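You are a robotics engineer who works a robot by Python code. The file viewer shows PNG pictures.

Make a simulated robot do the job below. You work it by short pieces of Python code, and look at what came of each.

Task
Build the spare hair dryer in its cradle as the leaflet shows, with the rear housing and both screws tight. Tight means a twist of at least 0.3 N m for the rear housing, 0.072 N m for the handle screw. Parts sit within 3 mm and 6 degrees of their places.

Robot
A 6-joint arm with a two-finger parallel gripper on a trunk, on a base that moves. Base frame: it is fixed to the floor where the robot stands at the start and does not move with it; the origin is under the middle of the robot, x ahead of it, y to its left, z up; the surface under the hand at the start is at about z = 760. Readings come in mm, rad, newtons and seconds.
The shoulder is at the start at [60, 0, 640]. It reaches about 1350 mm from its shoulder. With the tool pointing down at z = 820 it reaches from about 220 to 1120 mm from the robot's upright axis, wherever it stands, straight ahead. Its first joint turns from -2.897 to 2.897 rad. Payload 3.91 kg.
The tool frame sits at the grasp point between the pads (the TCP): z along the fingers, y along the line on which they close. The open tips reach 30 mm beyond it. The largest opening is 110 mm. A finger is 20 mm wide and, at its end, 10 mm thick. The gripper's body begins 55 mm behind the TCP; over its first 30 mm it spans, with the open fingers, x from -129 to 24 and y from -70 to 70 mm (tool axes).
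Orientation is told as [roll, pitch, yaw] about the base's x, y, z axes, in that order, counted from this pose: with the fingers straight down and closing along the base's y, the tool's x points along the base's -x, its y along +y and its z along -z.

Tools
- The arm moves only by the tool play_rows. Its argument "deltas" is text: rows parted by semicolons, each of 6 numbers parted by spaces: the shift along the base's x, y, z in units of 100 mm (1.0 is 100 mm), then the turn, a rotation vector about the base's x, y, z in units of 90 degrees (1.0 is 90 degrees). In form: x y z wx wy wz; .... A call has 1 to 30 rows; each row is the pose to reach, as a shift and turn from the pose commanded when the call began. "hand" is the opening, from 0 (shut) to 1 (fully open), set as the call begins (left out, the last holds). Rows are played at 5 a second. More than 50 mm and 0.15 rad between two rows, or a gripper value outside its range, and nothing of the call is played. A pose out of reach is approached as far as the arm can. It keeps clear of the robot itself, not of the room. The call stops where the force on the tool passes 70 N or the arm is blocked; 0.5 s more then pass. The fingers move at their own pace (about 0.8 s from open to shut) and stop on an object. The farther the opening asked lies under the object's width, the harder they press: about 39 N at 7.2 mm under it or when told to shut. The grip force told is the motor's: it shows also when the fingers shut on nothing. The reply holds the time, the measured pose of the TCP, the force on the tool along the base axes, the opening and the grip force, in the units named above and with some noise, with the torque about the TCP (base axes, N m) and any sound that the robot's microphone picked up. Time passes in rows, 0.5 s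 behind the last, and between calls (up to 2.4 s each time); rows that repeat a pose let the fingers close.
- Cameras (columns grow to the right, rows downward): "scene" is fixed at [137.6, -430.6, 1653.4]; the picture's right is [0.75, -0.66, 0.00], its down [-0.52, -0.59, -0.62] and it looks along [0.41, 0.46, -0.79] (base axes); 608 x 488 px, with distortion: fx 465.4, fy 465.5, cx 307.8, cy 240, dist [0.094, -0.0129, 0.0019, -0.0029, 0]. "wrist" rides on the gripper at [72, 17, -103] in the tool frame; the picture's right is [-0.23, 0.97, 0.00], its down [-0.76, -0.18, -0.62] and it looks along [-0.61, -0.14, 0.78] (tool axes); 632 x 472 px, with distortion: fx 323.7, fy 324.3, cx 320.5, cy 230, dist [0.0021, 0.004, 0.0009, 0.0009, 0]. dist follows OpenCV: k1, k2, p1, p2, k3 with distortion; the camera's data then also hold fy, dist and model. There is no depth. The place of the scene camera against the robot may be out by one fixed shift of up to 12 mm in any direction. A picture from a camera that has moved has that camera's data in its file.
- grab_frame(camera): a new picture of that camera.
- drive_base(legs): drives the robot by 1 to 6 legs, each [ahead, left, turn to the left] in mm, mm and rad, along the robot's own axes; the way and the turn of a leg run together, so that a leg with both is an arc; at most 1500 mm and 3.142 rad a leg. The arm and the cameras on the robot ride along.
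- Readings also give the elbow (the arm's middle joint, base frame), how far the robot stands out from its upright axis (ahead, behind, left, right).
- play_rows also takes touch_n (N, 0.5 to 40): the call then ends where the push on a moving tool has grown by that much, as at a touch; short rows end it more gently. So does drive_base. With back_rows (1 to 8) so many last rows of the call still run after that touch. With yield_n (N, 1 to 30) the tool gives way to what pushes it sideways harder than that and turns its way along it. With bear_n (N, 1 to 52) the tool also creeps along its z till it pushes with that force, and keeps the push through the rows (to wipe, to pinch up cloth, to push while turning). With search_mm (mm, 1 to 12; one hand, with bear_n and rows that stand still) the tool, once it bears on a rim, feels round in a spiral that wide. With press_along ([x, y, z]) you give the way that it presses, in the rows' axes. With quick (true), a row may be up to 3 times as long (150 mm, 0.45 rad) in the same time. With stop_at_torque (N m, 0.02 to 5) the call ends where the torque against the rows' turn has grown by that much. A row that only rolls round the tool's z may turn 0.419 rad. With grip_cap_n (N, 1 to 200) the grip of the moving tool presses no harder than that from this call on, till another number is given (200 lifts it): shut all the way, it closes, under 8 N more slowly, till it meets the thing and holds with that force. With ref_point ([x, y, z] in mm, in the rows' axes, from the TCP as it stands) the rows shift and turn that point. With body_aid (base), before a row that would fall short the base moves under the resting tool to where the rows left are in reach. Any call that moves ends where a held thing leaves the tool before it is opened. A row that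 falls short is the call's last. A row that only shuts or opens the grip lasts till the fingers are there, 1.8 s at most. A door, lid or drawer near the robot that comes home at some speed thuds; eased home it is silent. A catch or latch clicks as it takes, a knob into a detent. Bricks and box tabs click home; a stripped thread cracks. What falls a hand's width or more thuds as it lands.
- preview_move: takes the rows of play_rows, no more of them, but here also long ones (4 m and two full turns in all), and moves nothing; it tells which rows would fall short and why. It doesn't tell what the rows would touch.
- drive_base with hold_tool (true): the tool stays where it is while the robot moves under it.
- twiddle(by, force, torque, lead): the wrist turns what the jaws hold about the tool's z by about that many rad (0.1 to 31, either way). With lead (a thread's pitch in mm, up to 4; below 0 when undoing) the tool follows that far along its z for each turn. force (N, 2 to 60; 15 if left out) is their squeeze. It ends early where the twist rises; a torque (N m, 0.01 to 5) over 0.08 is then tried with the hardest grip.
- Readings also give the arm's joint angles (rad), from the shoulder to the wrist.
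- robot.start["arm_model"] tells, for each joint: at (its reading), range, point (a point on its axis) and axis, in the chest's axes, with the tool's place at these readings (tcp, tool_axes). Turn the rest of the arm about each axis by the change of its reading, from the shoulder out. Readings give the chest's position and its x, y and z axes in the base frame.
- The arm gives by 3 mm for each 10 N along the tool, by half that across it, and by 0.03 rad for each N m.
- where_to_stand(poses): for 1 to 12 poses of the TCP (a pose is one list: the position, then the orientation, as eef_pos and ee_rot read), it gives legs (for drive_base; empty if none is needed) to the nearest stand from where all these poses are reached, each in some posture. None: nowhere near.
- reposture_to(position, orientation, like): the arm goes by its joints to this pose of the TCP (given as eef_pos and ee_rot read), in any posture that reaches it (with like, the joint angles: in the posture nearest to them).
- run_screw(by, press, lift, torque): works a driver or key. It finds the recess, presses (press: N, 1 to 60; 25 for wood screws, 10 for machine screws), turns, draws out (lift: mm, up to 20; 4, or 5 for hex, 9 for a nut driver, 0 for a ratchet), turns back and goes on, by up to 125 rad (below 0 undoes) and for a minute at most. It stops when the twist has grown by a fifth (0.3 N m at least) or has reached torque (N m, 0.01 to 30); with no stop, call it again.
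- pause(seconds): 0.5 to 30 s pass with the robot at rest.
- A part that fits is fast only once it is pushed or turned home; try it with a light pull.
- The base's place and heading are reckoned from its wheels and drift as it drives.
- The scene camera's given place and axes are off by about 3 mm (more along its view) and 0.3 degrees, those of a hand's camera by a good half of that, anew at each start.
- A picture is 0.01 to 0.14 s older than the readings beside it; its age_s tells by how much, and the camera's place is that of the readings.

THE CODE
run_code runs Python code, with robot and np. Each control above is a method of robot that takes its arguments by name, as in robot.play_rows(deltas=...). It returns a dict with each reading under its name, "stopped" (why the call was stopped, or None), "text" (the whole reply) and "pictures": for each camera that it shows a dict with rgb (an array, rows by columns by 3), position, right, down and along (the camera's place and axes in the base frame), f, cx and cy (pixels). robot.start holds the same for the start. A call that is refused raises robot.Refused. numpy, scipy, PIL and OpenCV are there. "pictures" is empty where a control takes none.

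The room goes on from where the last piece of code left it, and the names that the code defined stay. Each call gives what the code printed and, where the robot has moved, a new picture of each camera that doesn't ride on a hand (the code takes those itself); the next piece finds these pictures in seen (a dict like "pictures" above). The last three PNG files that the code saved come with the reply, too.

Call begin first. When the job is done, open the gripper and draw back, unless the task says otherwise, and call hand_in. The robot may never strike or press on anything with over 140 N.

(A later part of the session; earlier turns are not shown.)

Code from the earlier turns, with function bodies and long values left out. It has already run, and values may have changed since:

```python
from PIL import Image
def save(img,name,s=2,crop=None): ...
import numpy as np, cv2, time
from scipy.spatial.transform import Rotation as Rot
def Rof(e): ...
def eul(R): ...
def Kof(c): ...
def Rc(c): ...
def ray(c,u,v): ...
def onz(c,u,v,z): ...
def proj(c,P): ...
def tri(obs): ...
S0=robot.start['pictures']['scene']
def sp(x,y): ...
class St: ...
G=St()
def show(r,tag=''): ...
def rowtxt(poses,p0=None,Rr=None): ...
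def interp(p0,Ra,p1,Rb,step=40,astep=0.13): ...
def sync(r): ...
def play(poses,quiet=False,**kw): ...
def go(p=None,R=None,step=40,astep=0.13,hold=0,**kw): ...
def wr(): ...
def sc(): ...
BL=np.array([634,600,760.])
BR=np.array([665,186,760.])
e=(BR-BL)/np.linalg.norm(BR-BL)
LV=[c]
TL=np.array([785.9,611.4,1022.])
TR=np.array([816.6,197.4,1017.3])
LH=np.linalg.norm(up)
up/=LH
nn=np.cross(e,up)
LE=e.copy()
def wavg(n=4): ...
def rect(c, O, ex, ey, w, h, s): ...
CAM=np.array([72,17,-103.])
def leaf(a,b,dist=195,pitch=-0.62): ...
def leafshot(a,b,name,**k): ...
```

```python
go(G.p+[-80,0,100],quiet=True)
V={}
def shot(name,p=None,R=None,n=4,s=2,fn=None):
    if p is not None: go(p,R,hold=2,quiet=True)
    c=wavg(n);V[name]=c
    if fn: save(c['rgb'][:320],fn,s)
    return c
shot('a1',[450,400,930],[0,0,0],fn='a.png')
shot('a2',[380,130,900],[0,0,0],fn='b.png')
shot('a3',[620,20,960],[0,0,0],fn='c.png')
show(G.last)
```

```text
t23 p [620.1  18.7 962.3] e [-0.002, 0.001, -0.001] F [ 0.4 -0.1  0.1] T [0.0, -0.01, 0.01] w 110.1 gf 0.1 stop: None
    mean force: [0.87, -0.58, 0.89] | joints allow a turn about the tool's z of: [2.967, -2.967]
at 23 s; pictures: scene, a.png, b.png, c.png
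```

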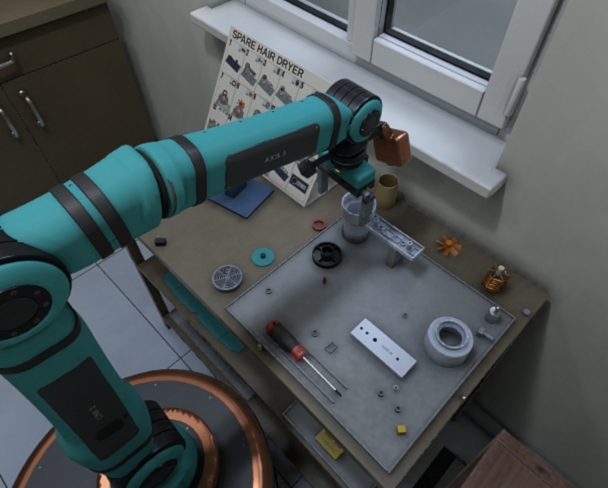

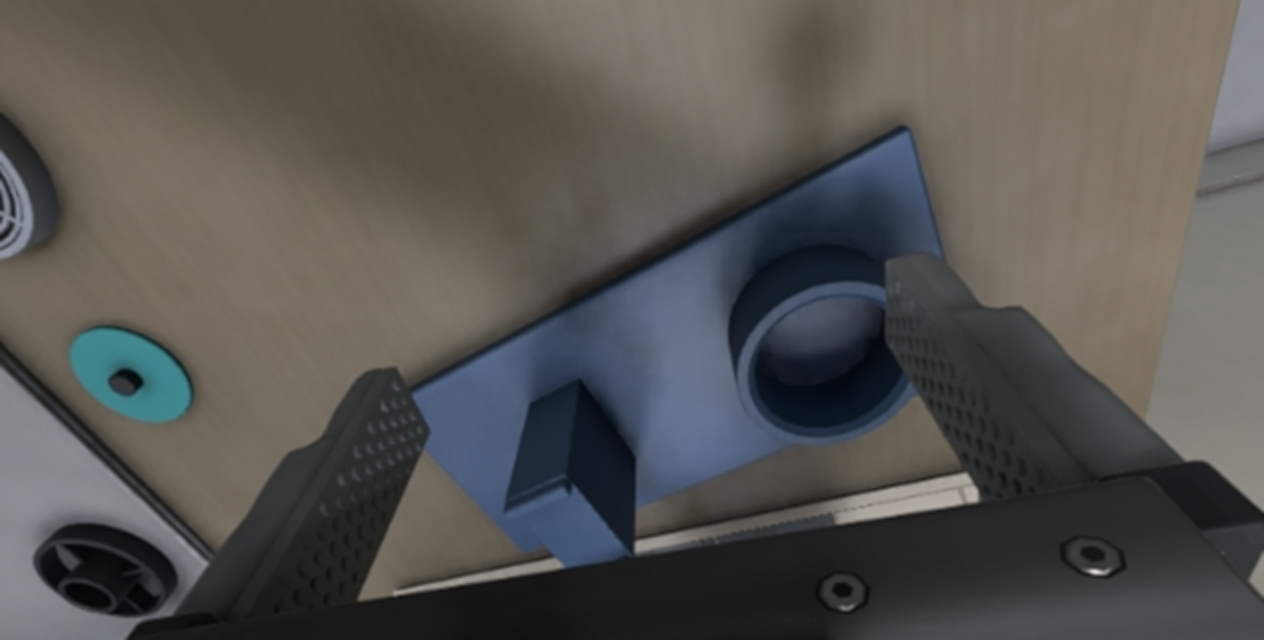

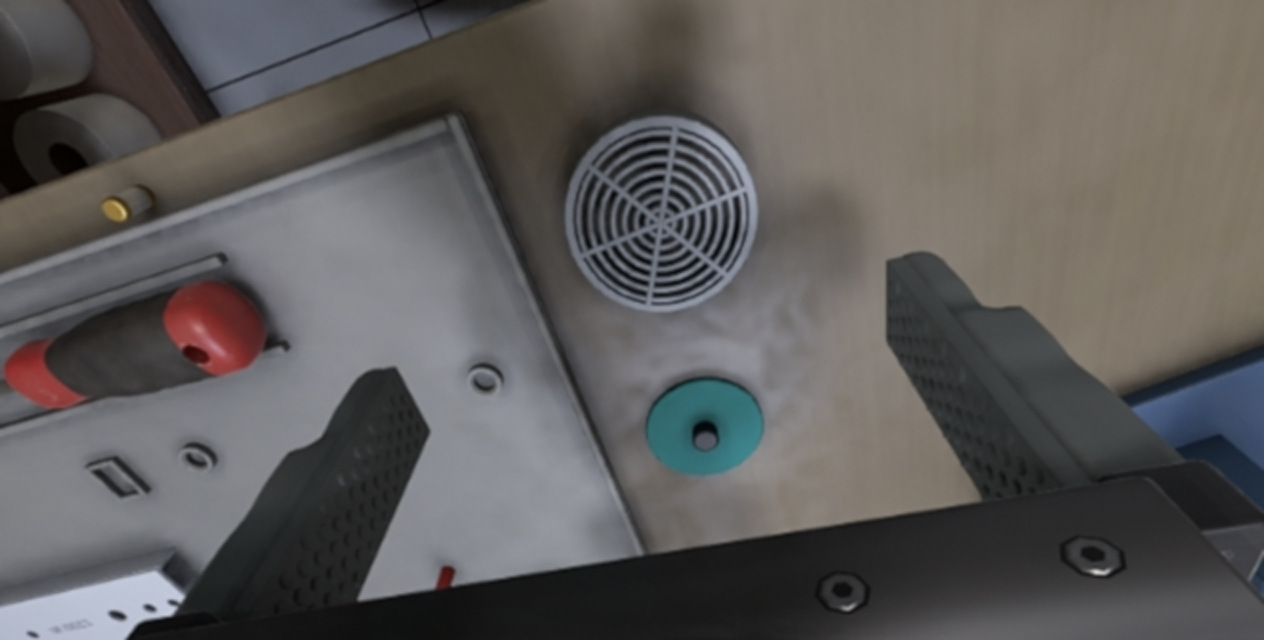

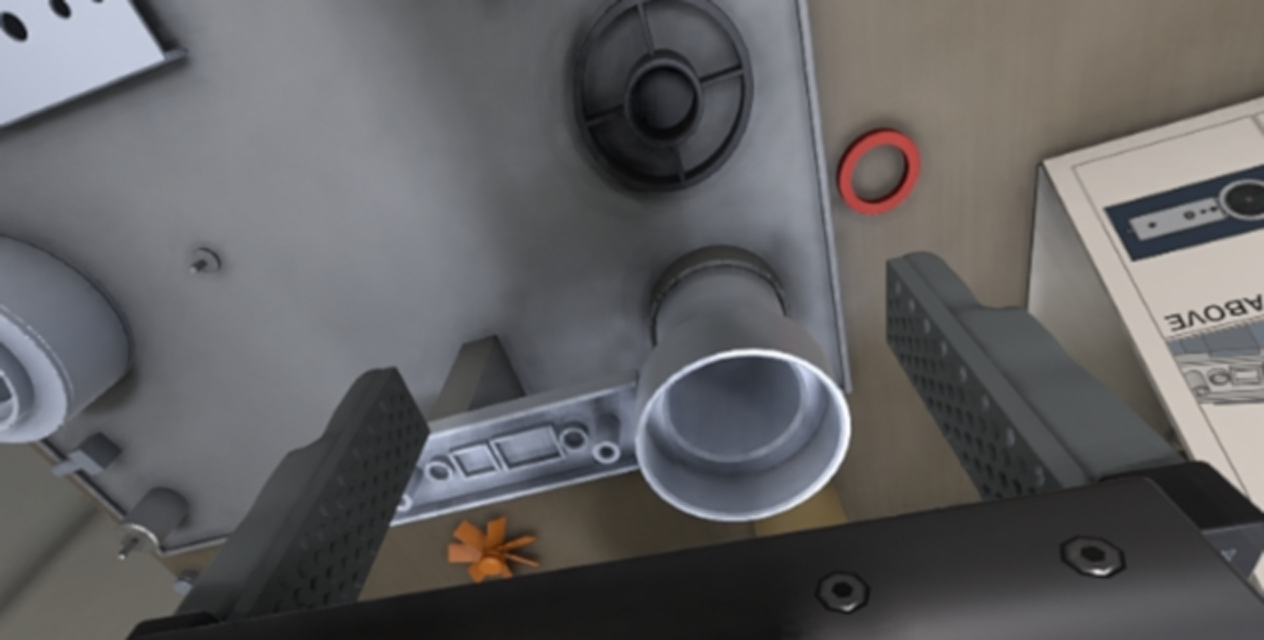

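```python
shot('a4',[620,-230,960],[0,-0.25,0],fn='a.png')
shot('a5',[560,-280,920],[0,0.0,0],fn='b.png')
shot('a6',[400,-280,880],[0,0.0,0],fn='c.png')
ps=np.array([robot.pause(seconds=0.5)['eef_pos'] for i in range(5)]);print(ps,ps.mean(0)-G.p)
```

```text
[[ 399.  -280.9  881.3]
 [ 399.  -280.9  881.3]
 [ 399.  -280.9  881.3]
 [ 399.  -280.9  881.3]
 [ 399.  -280.9  881.3]] [-1.  -0.9  1.3]
at 31 s; pictures: scene, a.png, b.png, c.png
```

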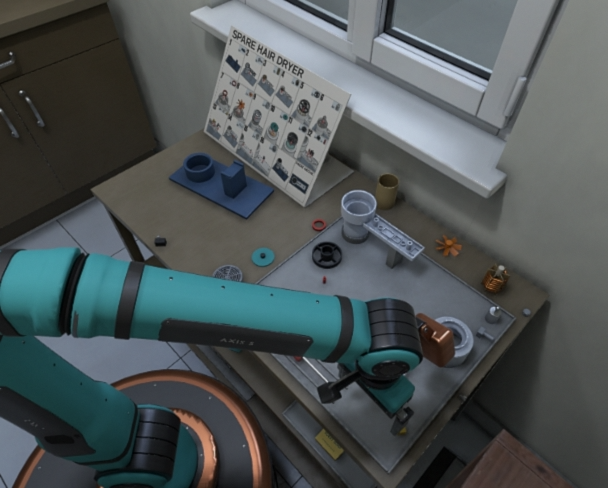

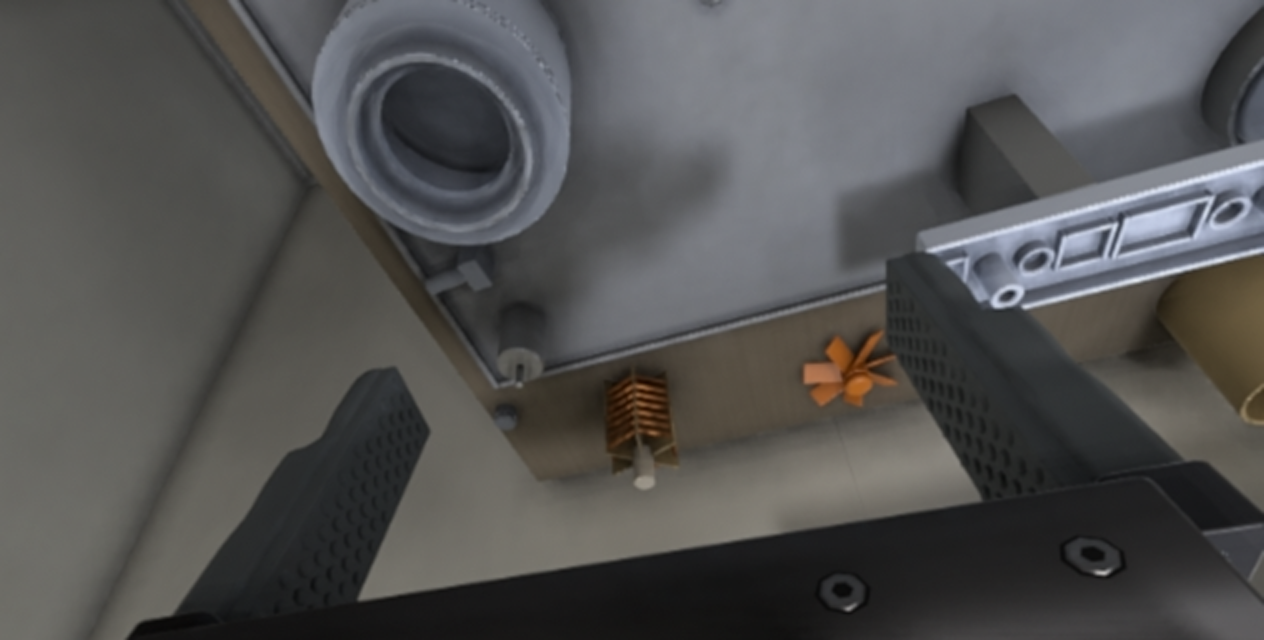

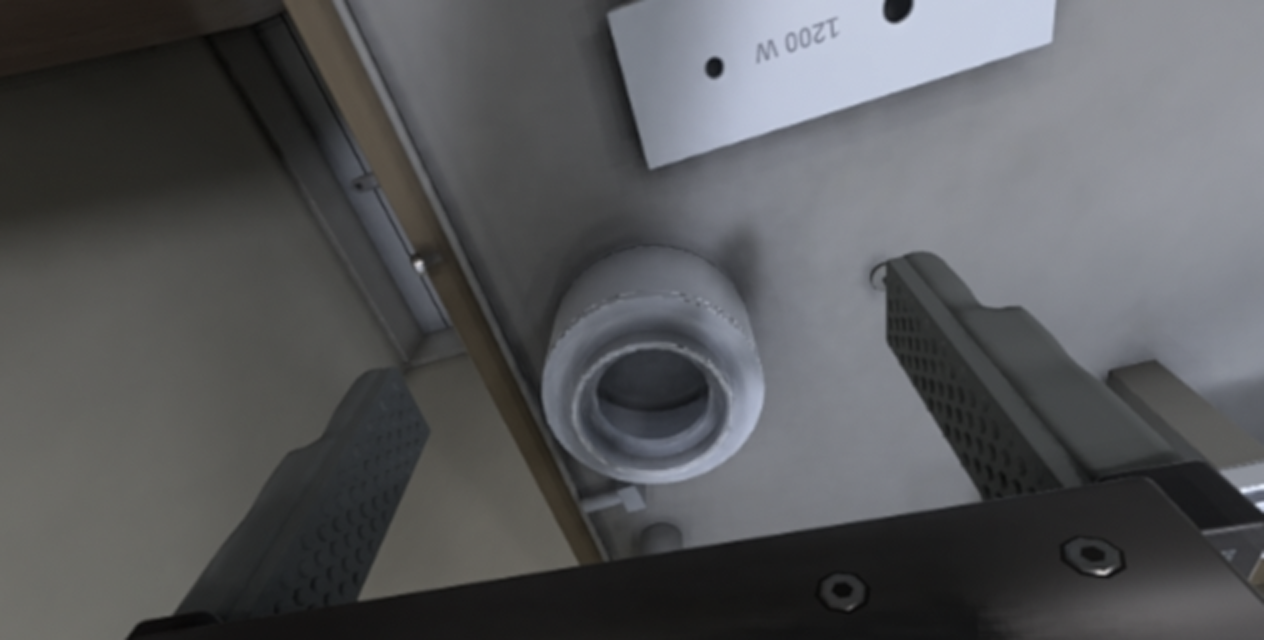

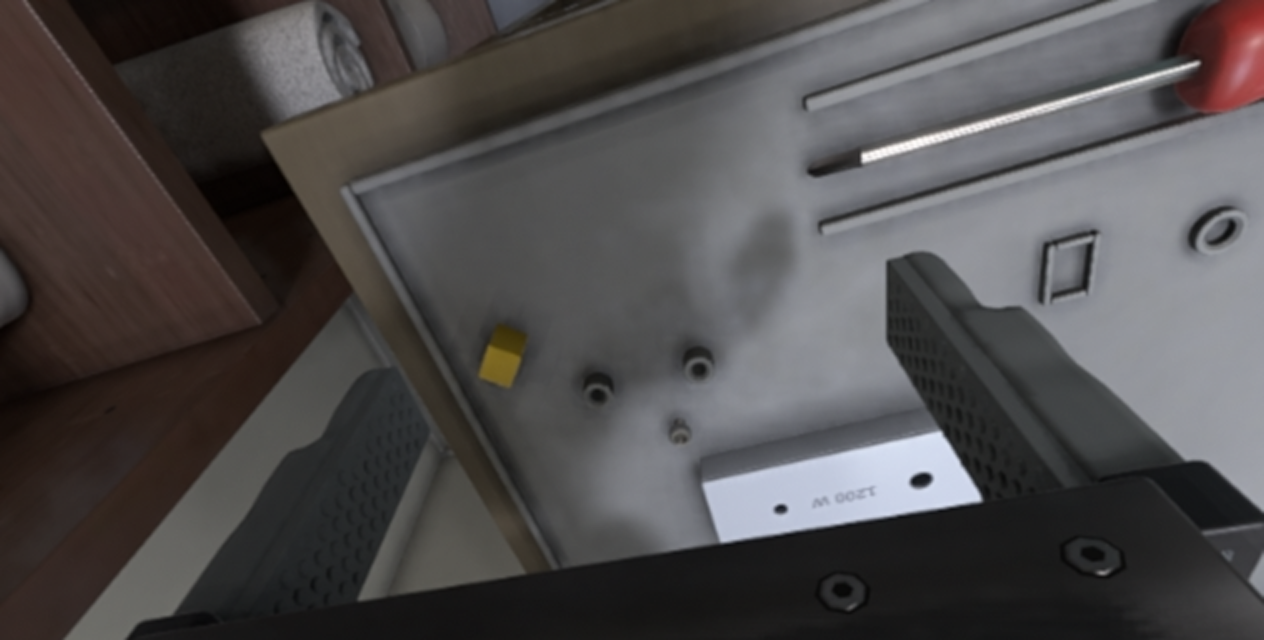

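```python
go([450,-250,1000],quiet=True)
shot('b1',[600,-200,1020],[0,-0.9,0],fn='a.png')
shot('b2',[600,0,1020],[0,-0.9,0],fn='b.png')
save(S0['rgb'],'c.png',5,(380,120,580,330))
```

```text
at 37 s; pictures: scene, a.png, b.png, c.png
```

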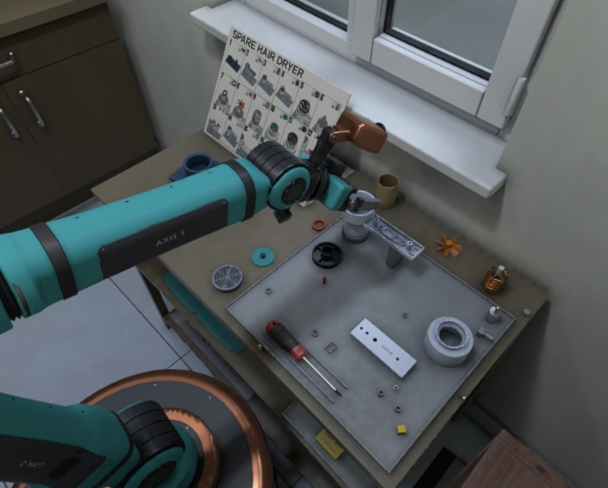

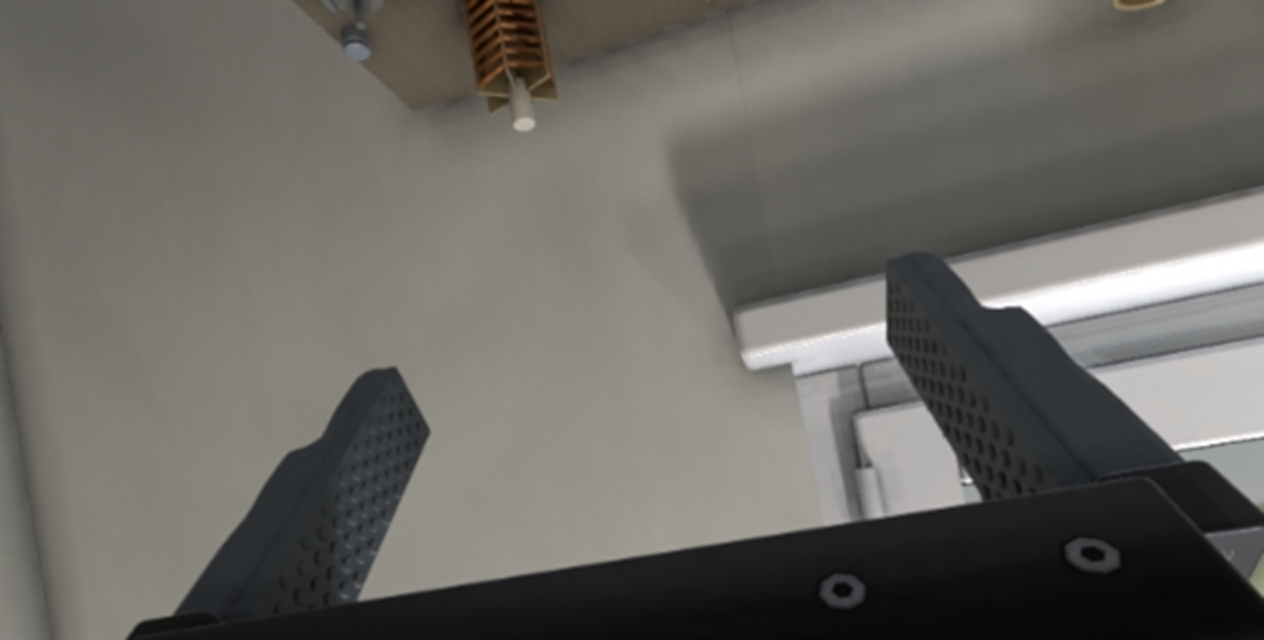

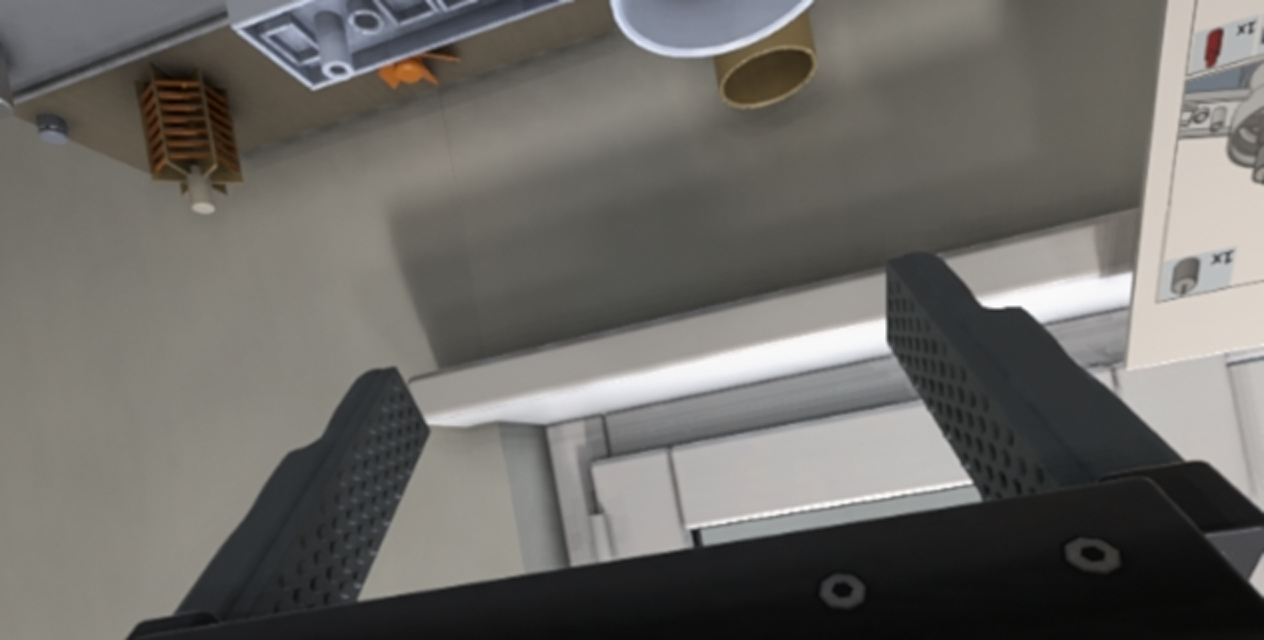

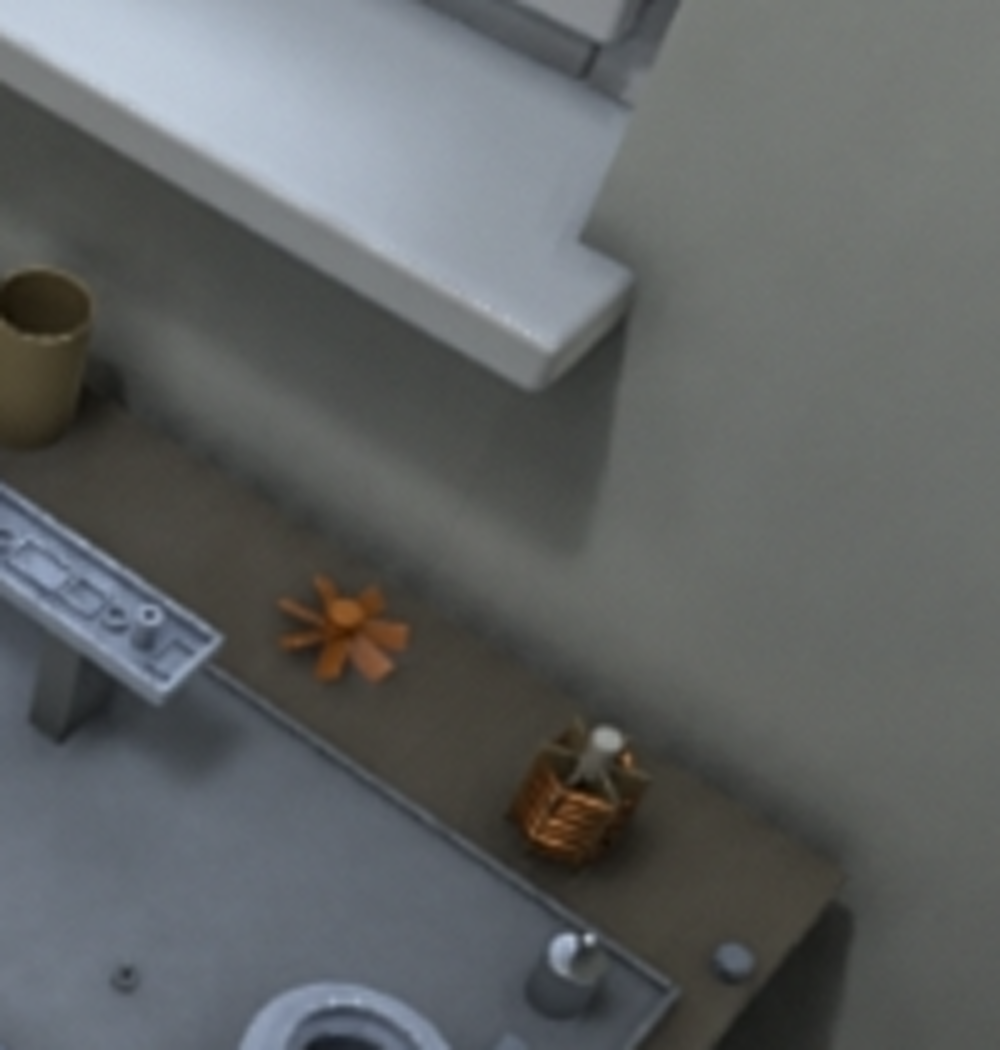

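```python
def w2(n,x,y): return (V[n],(x+.5)/2-.5,(y+.5)/2-.5)
def s5(x,y): return (S0,380+(x+.5)/5-.5,120+(y+.5)/5-.5)
def s3(x,y): return (S0,*sp(x,y))
print('sill front bottom',tri([w2('b1',737,311),w2('b2',409,380),s5(535,390)]))
print('sill wall/reveal',tri([w2('b1',792,363),w2('b2',498,423),s5(580,238)]))
print('table corner',tri([w2('b1',414,109),w2('a4',540,480),s5(840,875)]))
print('heater top',tri([w2('b1',524,124),w2('b2',203,208),w2('a4',644,482),s5(606,741)]))
print('knob top',tri([w2('b1',356,50),w2('b2',53,136),w2('a4',505,421),s5(735,958)]))
print('fan top',tri([w2('b2',411,73),w2('a4',860,385),w2('a3',490,568),s5(345,611)]))
print('tube top',tri([w2('b2',768,76),s5(45,300)]))
print('motor top',tri([w2('a4',519,386),w2('a3',122,556),s5(590,938)]))
print('body top',tri([w2('a3',744,434),s3(686,578)]))
print('boss far',tri([w2('a4',1007,296),w2('b2',338,70),s5(150,614)]))
print('boss near',tri([w2('a3',606,452),s3(739,630)]))
print('rear top',tri([w2('a4',440,138),w2('a5',652,405),s3(968,965)]))
print('screw1',tri([w2('a6',680,434),s3(798,1131)]))
print('screw2',tri([w2('a5',421,264),s3(1002,1162)]))
print('fuse',tri([w2('a2',116,210),s3(388,1008)]))
```

```text
sill front bottom (array([ 848.8, -171.1,  950.3]), [array([-3.5,  0.5]), array([1.6, 0.1]), array([-1.3, -0.4])])
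sill wall/reveal (array([ 905. , -141. ,  979.6]), [array([-3.7,  0.8]), array([ 0.8, -0.5]), array([-1.6, -0.9])])
table corner (array([ 908.9, -362.2,  746.4]), [array([-0.6, -1. ]), array([-0.3,  0.4]), array([-0. , -0.5])])
heater top (array([ 823.9, -267.5,  827.7]), [array([-2.5,  0.3]), array([ 2.4, -0.5]), array([-1.8,  1.1]), array([-1.5, -0.5])])
knob top (array([ 821.7, -356.3,  762.1]), [array([-1.9,  0.4]), array([ 3.1, -0.5]), array([-1.6,  1.6]), array([-1.4,  0.1])])
fan top (array([ 838.4, -133.2,  774.2]), [array([-0.4,  0.7]), array([-3.6,  1.9]), array([1.4, 0.1]), array([-1.9, -0.1])])
tube top (array([846.4,  69.8, 825.7]), [array([-0.3, -0.2]), array([-0. , -0.2])])
motor top (array([ 749.6, -317.4,  807.4]), [array([-3. ,  1.5]), array([2.4, 1.6]), array([-1.8,  0.5])])
body top (array([703.9,  41.5, 862.2]), [array([1. , 4.1]), array([-0.8,  1.2])])
boss far (array([ 706.9, -107.5,  858.3]), [array([-6.2,  3.3]), array([1.1, 1.5]), array([-2.2, -0.1])])
boss near (array([705.5, -15.8, 852.2]), [array([0.4, 1.8]), array([-0.4,  0.5])])
rear top (array([ 624.5, -293. ,  816.8]), [array([2.5, 9.4]), array([-1.9,  3.8]), array([-3.9,  2.3])])
screw1 (array([ 493.9, -285. ,  753.9]), [array([-1.3, -0.8]), array([-0.1, -0.7])])
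screw2 (array([ 573. , -382.4,  753.8]), [array([-0.1,  4.2]), array([-1.6,  0.9])])
fuse (array([338.8, -49.3, 770.5]), [array([0.9, 2. ]), array([-0.5,  0.4])])
at 37 s; pictures: none, as the robot has not moved
```

```python
go([450,0,1020],[0,0,0],quiet=True)
def shot(name,p=None,R=None,n=4,s=2,fn=None):
    if p is not None: go(p,R,hold=3,quiet=True)
    c=wavg(n);V[name]=c
    # tool pose implied by the given camera pose
    c['tp']=np.array(G.last['eef_pos']);c['te']=np.array(G.last['ee_rot']);c['cp']=G.p.copy();c['cR']=G.R.copy()
    if fn: save(c['rgb'][:320],fn,s)
    return c
def goyaw(p,yaw,pitch=0,roll=0,**k):
    # turn through yaw 0 if the way is long
    y0=eul(G.R)[2]
    if abs(yaw-y0)>2.5: go((G.p+np.array(p))/2,[0,0,(yaw+y0)/2],quiet=True,astep=0.14)
    return go(p,[roll,pitch,yaw],**k)
CAL=[]
ctr=np.array([435,130,760.])
for i,(yaw,h,pit,rol) in enumerate([(0,110,0,0),(0.8,80,0,0),(1.57,110,0,0),(2.3,80,0,0),(1.57,140,0.3,0),(0,100,-0.3,0),(0,120,0,0.3),(-0.8,80,0,0),(-1.57,110,0,0),(-2.3,80,0,0),(-1.57,120,0.25,-0.2),(0,75,0,0)]):
    R=Rof([rol,pit,yaw]); d=R@np.array([-0.42,-0.09,0.9]); cam=ctr-d*(h+103)/-d[2]; p=cam-R@CAM
    goyaw(p,yaw,pit,rol,hold=3,quiet=True); c=shot('c%d'%i); CAL.append(c); print(p,np.array(G.last['eef_pos'])-p,(Rot.from_matrix(Rof(G.last['ee_rot'])@R.T).as_rotvec()*1000))
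Image.fromarray(np.vstack([np.hstack([CAL[3*j+i]['rgb'][:300] for i in range(3)]) for j in range(4)])).save('a.png')
```

```text
[407.6 134.3 870. ] [0.4 1.6 2.3] [ 1.  1. -1.]
[424.7 121.3 840. ] [-1.9 -2.8  3.4] [-2.1  0.7  2. ]
[430.7 102.6 870. ] [-1.3  0.7  2.8] [-1.  0. -1.]
[443.  119.1 840. ] [ 0.3 -1.5  0.7] [-4.2  0.2 -0. ]
[429.8 134.9 883.3] [ 0.7 -0.8  3.2] [ 5.   0.9 -1.3]
[350.1 137.8 885.9] [-0.9 -2.7  0.8] [-1.   1.   2.7]
[401.3  98.9 879.6] [ 0.9 -3.4  2.6] [ 3. -1. -2.]
[426.6 140.5 840. ] [-0.5 -1.1  2.6] [-0.7 -2.1 -3. ]
[439.3 157.4 870. ] [ 0.1 -0.5  1.3] [-6.  1.  2.]
[444.9 139.1 840. ] [-0.3 -1.6  0.2] [ 3.3  5.1 -1. ]
[461.1 130.2 870.7] [ 0.7 -1.5  1.9] [ 1.   1.9 -0.5]
[423.9 130.8 835. ] [ 0.4 -0.4  1.8] [-1. -1. -3.]
at 65 s; pictures: scene, a.png
```

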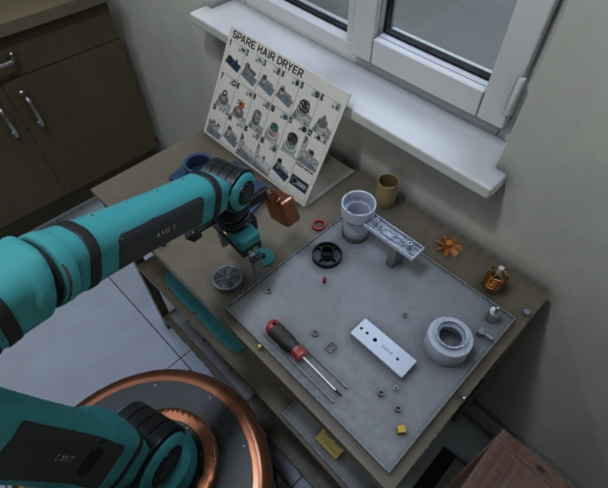

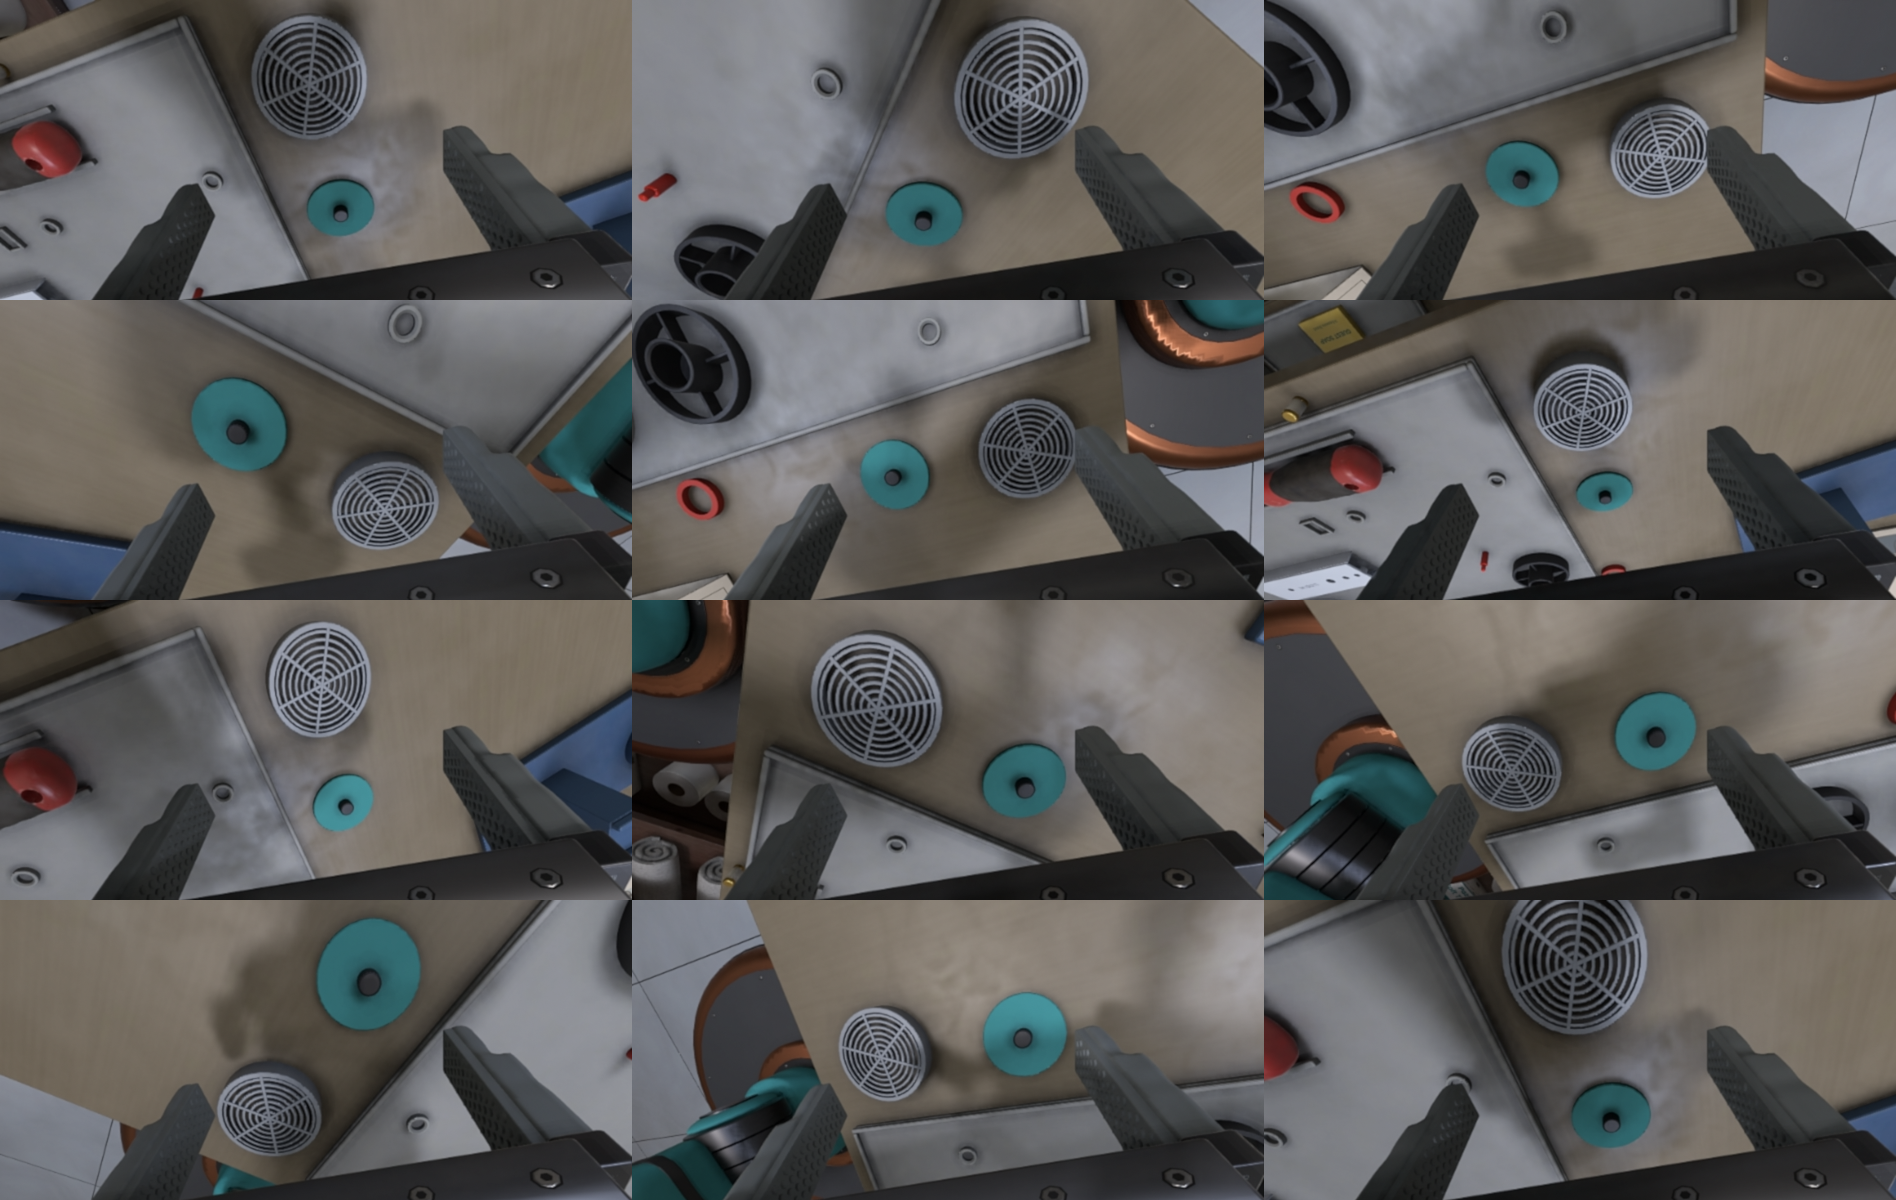

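```python
from scipy.optimize import least_squares
from scipy import ndimage as ndi
def top(c,x,y,z,half=40,s=6):
    # top view, picture up = +x, left = +y
    return rect(c,[x+half,y+half,z],[0,-1,0],[-1,0,0],2*half,2*half,s)
def toppt(u,v,x,y,z,half=40,s=6): return np.array([x+half-v/s,y+half-u/s,z])
gp=[(309,84),(1020-632,97),(1661-1264,156),(385,510-300),(1026-632,451-300),(1582-1264,412-300),(321,685-600),(878-632,707-600),(1512-1264,771-600),(269,1116-900),(881-632,1057-900),(1574-1264,962-900)]
kp=[(341,214),(923-632,220),(1521-1264,180),(238,432-300),(892-632,478-300),(1605-1264,497-300),(346,807-600),(1025-632,788-600),(1656-1264,738-600),(369,983-900),(1023-632,1039-900),(1611-1264,1123-900)]
npn=[(212,181),(827-632,83),(1553-1264,26),(405,324-300),(929-632,331-300),(1497-1264,479-300),(223,793-600),(897-632,844-600),(1606-1264,845-600),(417,1124-900),(968-632,1156-900),None]
Pg,rs=tri([(c,*u) for c,u in zip(CAL,gp)]);print(Pg,np.array(rs).T)
Pk,rs=tri([(c,*u) for c,u in zip(CAL,kp)]);print(Pk,np.array(rs).T)
Pn,rs=tri([(c,*u) for c,u in zip(CAL,npn) if u]);print(Pn,np.array(rs).T)
for c in CAL[:4]:
    R=Rof(c['te']); print(R.T@(c['position']-c['tp']), np.round(R.T@c['along'],4).tolist(),np.round(R.T@c['right'],4).tolist())
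def mos(ims,nc):
    ims=list(ims)
    while len(ims)%nc: ims.append(np.zeros_like(ims[0]))
    return np.vstack([np.hstack(ims[i:i+nc]) for i in range(0,len(ims),nc)])
Image.fromarray(mos([top(c,*Pg,40,4) for c in CAL],4)).save('a.png')
Image.fromarray(mos([top(c,*Pk,32,5) for c in CAL],4)).save('b.png')
```

```text
[383.3 135.8 772.9] [[-1.1  2.2  1.6 -0.7  2.9  2.3 -0.3  1.1  1.5  1.9  1.9  3.7]
 [-0.5 -2.7 -1.3 -0.5  0.3  1.  -1.3  1.5 -0.5  1.9  0.1  3.4]]
[483.2 134.9 767.3] [[-1.9  1.7  2.2  0.3  1.6  0.7 -0.8  1.6  2.3  1.3  1.9  2. ]
 [-0.9 -1.2 -0.6  0.5 -0.5  1.2  0.1  0.9 -0.6  1.3 -0.2  0.6]]
[433.1  49.1 766.9] [[-0.8  2.   2.9 -0.7  1.2  0.9 -1.4  0.7  1.1  0.8  1.4]
 [-0.3 -2.2  0.5  0.8 -0.1  1.3 -0.3  1.3  0.1 -0.4 -0.4]]
[  73.1   18.8 -103. ] [-0.6076, -0.143, 0.7814] [-0.2292, 0.9734, -0.0003]
[  71.    17.3 -102.8] [-0.6072, -0.1435, 0.7814] [-0.228, 0.9736, 0.0017]
[  73.5   16.7 -102.3] [-0.6076, -0.1411, 0.7816] [-0.2273, 0.9738, -0.0009]
[  71.8   19.1 -103.1] [-0.6073, -0.1391, 0.7823] [-0.2258, 0.9742, -0.0021]
at 65 s; pictures: a.png, b.png
```

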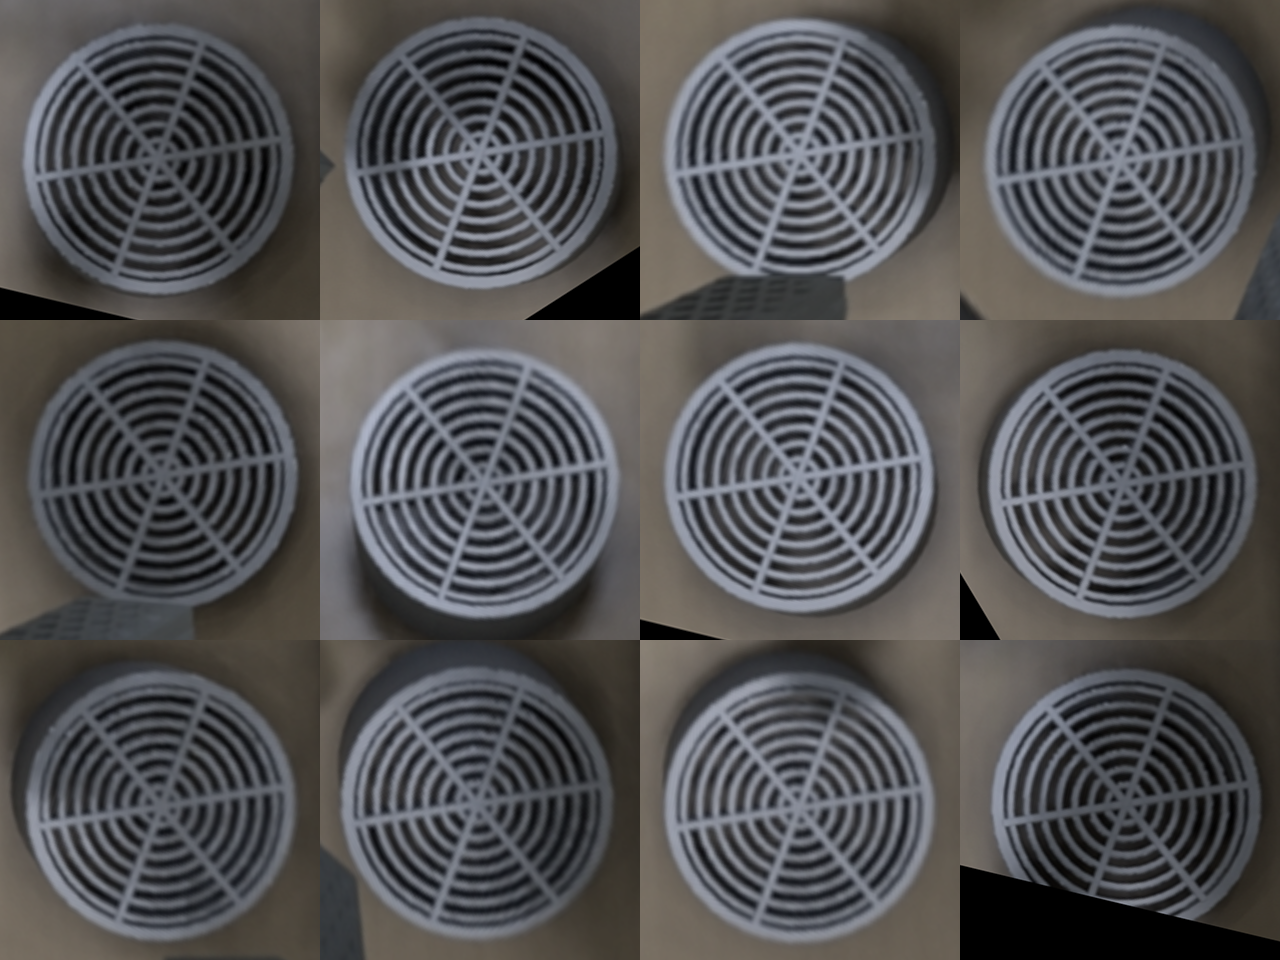

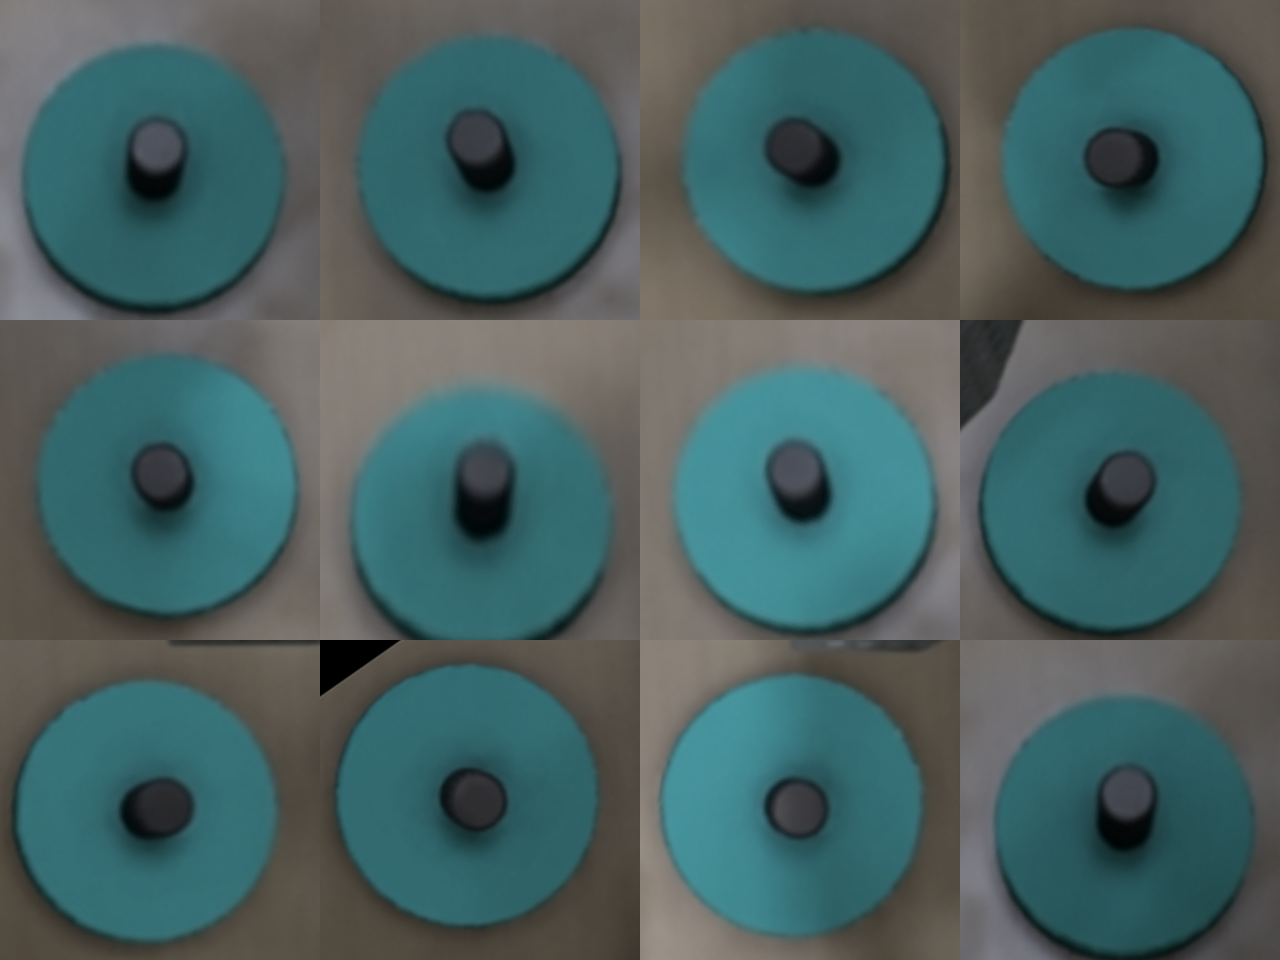

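```python
def refine_pts(cs,P,half,s=6,r=None):
    ims=[cv2.cvtColor(top(c,*P,half+6,s),cv2.COLOR_RGB2GRAY).astype(np.float32) for c in cs]
    n=ims[0].shape[0];m=6*s
    T=ims[0][m:-m,m:-m]
    for it in range(3):
        offs=[];al=[]
        for im in ims:
            cc=cv2.matchTemplate(im,T,cv2.TM_CCOEFF_NORMED);j,i=np.unravel_index(cc.argmax(),cc.shape)
            def sub(a,b,c_): return 0.5*(a-c_)/(a-2*b+c_)
            di=sub(*cc[j,i-1:i+2]) if 0<i<cc.shape[1]-1 else 0; dj=sub(*cc[j-1:j+2,i]) if 0<j<cc.shape[0]-1 else 0
            offs.append((i+di-m,j+dj-m)); a=im[j:j+T.shape[0],i:i+T.shape[1]]; al.append((a-a.mean())/a.std())
        T=np.mean(al,0).astype(np.float32)
    return [proj(c,P+np.array([-o[1]/s,-o[0]/s,0]))[0] for c,o in zip(cs,offs)]
og=refine_pts(CAL,Pg,16)
def teal_c(c,P):
    im=top(c,*P,36,6).astype(float); m=(im[...,1]-im[...,0])>28; m=ndi.binary_fill_holes(m); lab,n=ndi.label(m); m=lab==np.argmax(np.bincount(lab.ravel())[1:])+1
    v,u=ndi.center_of_mass(m); return proj(c,toppt(u,v,*P,36,6))[0],np.sqrt(m.sum()/np.pi)/6
Pd=np.array([483.2,134.9,758.]); od=[teal_c(c,Pd) for c in CAL];print([round(o[1],2) for o in od]); od=[o[0] for o in od]
idx=[i for i in range(11) if i!=0]
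on=dict(zip(idx,refine_pts([CAL[i] for i in idx],Pn,9)))
Ct=np.array([[-0.2275,0.9738,0],[-0.7610,-0.1778,-0.6238],[-0.6075,-0.1419,0.7815]]); 
U,_,Vt=np.linalg.svd(Ct);Ct=U@Vt
def mkcam(c,p,R,x):
    d=dict(c); d['position']=p+R@(CAM+x[:3]); M=(R@(Rot.from_rotvec(x[3:6]/1000).as_matrix()@Ct.T)).T
    d['right'],d['down'],d['along']=M; return d
def src(c,k):
    if k=='cam':
        R=Rc(c).T@Ct; return c['position']-R@CAM,R
    if k=='meas': return c['tp'],Rof(c['te'])
    if k=='cmd': return c['cp'],c['cR']
for k in ('cam','meas','cmd'):
    def f(x):
        o=[]
        for i,c in enumerate(CAL):
            d=mkcam(c,*src(c,k),x)
            o+=list(proj(d,x[6:9])[0]-og[i])+list(proj(d,x[9:12])[0]-od[i])
            if i in on: o+=list(proj(d,x[12:15])[0]-on[i])
        return np.r_[o,x[:3]/4,x[3:6]/6]
    s=least_squares(f,np.r_[np.zeros(6),Pg,Pd,Pn]);print(k,s.x,np.sqrt(np.mean(s.fun[:-6]**2)))
```

```text
[np.float64(27.25), np.float64(27.44), np.float64(27.27), np.float64(27.34), np.float64(27.0), np.float64(27.39), np.float64(27.47), np.float64(27.13), np.float64(27.24), np.float64(27.47), np.float64(27.28), np.float64(27.1)]
cam [  0.2   0.9  -0.7   0.8  -2.9  -1.4 383.1 135.4 774.6 483.4 135.3 762.9 430.5  50.3 770.6] 1.0158841135190204
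meas [ -0.2   1.   -0.8  -0.3   4.1  -1.3 383.6 135.2 773.7 484.3 135.1 762.2 431.   50.  769.3] 0.8774814031049332
cmd [  1.2   2.3  -3.3   5.8  -3.5  -1.1 383.7 136.1 775.6 484.3 136.2 764.1 431.3  51.5 771.4] 1.279101170300857
at 65 s; pictures: none, as the robot has not moved
```

```python
np.set_printoptions(precision=2,suppress=True,linewidth=170)
def f(x):
    o=[]
    for i,c in enumerate(CAL):
        p1,R1=src(c,'cam');p2,R2=src(c,'meas')
        R=Rot.from_matrix([R1,R2]).mean().as_matrix()
        d=mkcam(c,(p1+p2)/2,R,x)
        o+=list(proj(d,x[6:9])[0]-og[i])+list(proj(d,x[9:12])[0]-od[i])
        if i in on: o+=list(proj(d,x[12:15])[0]-on[i])
    return np.r_[o,x[:3]/4,x[3:6]/6]
s=least_squares(f,np.r_[np.zeros(6),Pg,Pd,Pn]);print(s.x,np.sqrt(np.mean(s.fun[:-6]**2)))
for i in range(3): print(wr()['position'])
for i in range(6):
    r=go(hold=0,quiet=True);c=wr();R=Rc(c).T@Ct;print(np.array(r['eef_pos'])-G.p,np.array(r['ee_rot'])*1000,c['position']-R@CAM-G.p,eul(R)*1000)
for i in range(6):
    go(G.p+[0,0,3],quiet=True);r=go(G.p-[0,0,3],hold=2,quiet=True);c=wr();R=Rc(c).T@Ct;print(np.array(r['eef_pos'])-G.p,np.array(r['ee_rot'])*1000,c['position']-R@CAM-G.p,eul(R)*1000,refine_pts([CAL[11],c],Pg,16)[1])
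```

```text
[ -0.59   0.8    0.64   0.06   0.41  -1.38 383.74 135.23 774.05 483.48 135.18 762.57 430.78  50.69 769.89] 0.5795963012168156
[350.7 147.2 939.3]
[350.7 147.2 939.3]
[350.7 147.2 939.3]
[ 0.37 -0.4   1.8 ] [-1.  0. -5.] [-1.4  -1.12  1.28] [-1.37  0.69 -5.29]
[ 0.37 -0.4   1.8 ] [-1.  0. -5.] [-1.41 -1.13  1.37] [-1.29  0.75 -5.55]
[ 0.37 -0.4   1.8 ] [-1.  0. -5.] [-1.42 -1.03  1.37] [-1.25  0.83 -5.66]
[ 0.37 -0.4   1.8 ] [-1.  0. -5.] [-1.42 -1.03  1.37] [-1.33  0.87 -5.55]
[ 0.37 -0.4   1.8 ] [-1.  0. -5.] [-1.42 -1.03  1.37] [-1.29  0.86 -5.61]
[ 0.37 -0.4   1.8 ] [-1.  0. -5.] [-1.42 -1.05  1.37] [-1.33  0.86 -5.64]
[ 0.17 -1.4   1.5 ] [-1.  0. -5.] [-1.72 -0.07  0.98] [-0.87 -0.89 -5.24] [313.62  66.26]
[ 0.57 -2.2   2.3 ] [-1.  0. -5.] [-2.02 -1.4   1.32] [-1.43  0.17 -3.58] [315.05  66.16]
[-0.33  0.1   2.  ] [-1.  0. -5.] [-2.32 -1.2   1.4 ] [-1.48  0.21 -3.58] [314.84  67.15]
[-0.33 -2.9   1.9 ] [-1.  0. -5.] [-2.18 -2.7   2.02] [-2.76 -1.06 -2.91] [316.64  68.04]
[-1.13 -1.8   2.7 ] [-1.  0. -5.] [-2.08 -2.5   2.02] [-2.81 -1.05 -2.91] [316.27  67.82]
[-0.33  0.    1.4 ] [-1. -1. -5.] [-1.61 -0.78  1.43] [-0.16 -1.85 -3.7 ] [313.94  68.21]
at 75 s; pictures: scene
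```

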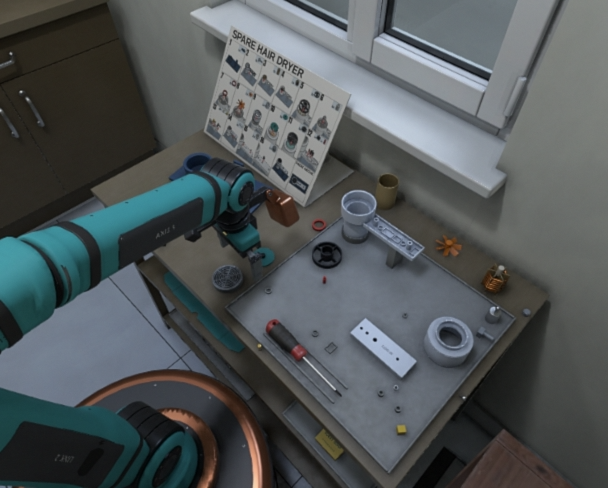

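```python
XC=s.x[:6].copy(); Pg=s.x[6:9].copy(); Pd=s.x[9:12].copy()
rng=np.random.default_rng(0); base=np.array([405,135,840.]); T1=[]
for i in range(14):
    d=np.zeros(3) if i%2==0 else rng.uniform(-8,8,3)
    go(base+d,hold=2,quiet=True);c=shot('t',n=2);c['j']=np.array(G.last['joint angles']);T1.append(c)
o=refine_pts([CAL[0]]+T1,Pg,16)[1:]
for c,u in zip(T1,o):
    out=[]
    for k in ('cam','meas','cmd'):
        d=mkcam(c,*src(c,k),XC); out.append((onz(d,*u,Pg[2])-Pg)[:2])
    print(*out, onz(mkcam(c,*src(c,'cam'),XC),*teal_c(c,Pd)[0],Pd[2])-Pd)
print(G.last['text'])
```

```text
[ 0.16 -0.92] [-0.37 -1.46] [0.58 1.48] [-0.28 -0.14  0.  ]
[ 0.3  -0.44] [ 1.23 -2.19] [0.2  0.58] [-0.16  0.5   0.  ]
[-1.01 -0.74] [ 0.76 -0.84] [0.76 1.33] [-2.23  0.15  0.  ]
[-0.33  0.08] [ 1.28 -0.84] [0.68 1.32] [-1.43  0.98  0.  ]
[-0.13 -0.  ] [ 2.08 -1.52] [3.25 0.56] [-0.47  0.88  0.  ]
[-0.79 -0.24] [ 1.31 -0.87] [2.44 0.93] [-1.89  0.61  0.  ]
[ 0.57 -0.32] [ 0.95 -0.05] [2.89 1.07] [-0.16  0.61  0.  ]
[ 0.55 -3.52] [ 1.36 -3.55] [ 2.68 -2.03] [-0.29  0.02  0.  ]
[-3.25 -2.25] [-2.43 -1.51] [-1.4  -0.39] [ 0.29 -1.02  0.  ]
[ 5.35 -5.09] [ 5.18 -7.01] [ 8.2  -4.27] [-0.67  0.53  0.  ]
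[-3.61 -1.02] [-2.38 -3.07] [-1.68 -0.11] [-0.63  0.89  0.  ]
[-4.98  2.34] [-3.03  3.84] [-4.6   4.57] [ 0.15 -0.82  0.  ]
[-3.59 -1.23] [-2.87 -2.49] [-1.9 -1.2] [-0.36  0.97  0.  ]
[-4.9  -0.43] [-1.9  -0.48] [-0.86 -0.81] [-2.76  0.46  0.  ]
time_s: 85.3
eef_pos: [400.3, 134.4, 833.7]
ee_rot: [-0.002, -0.001, 0.003]
wrist_force: [0.8, 1.5, -0.7]
mean force: [-0.13, 0.51, -0.14]
torque: [0.01, 0.01, -0.04]
grip_width: 110.1
gripper_force: 0.1
joint angles: [-0.377, -0.344, 0.0, 2.321, -0.002, 1.162, 0.374]
elbow: [-83.5, -55.9, 1216.6]
joints allow a turn about the tool's z of: [2.618, -3.316]
robot x, y, heading: [0.5, -1.8, -0.001]
stands out: [531.0, 305.0, 305.0, 305.0]
chest position: [60.5, 0.4, 639.3]
chest axes: [[1.0, 0.0, -0.0013], [0.0, 1.0, -0.0001], [0.0013, 0.0001, 1.0]]
at 85 s; pictures: scene
```

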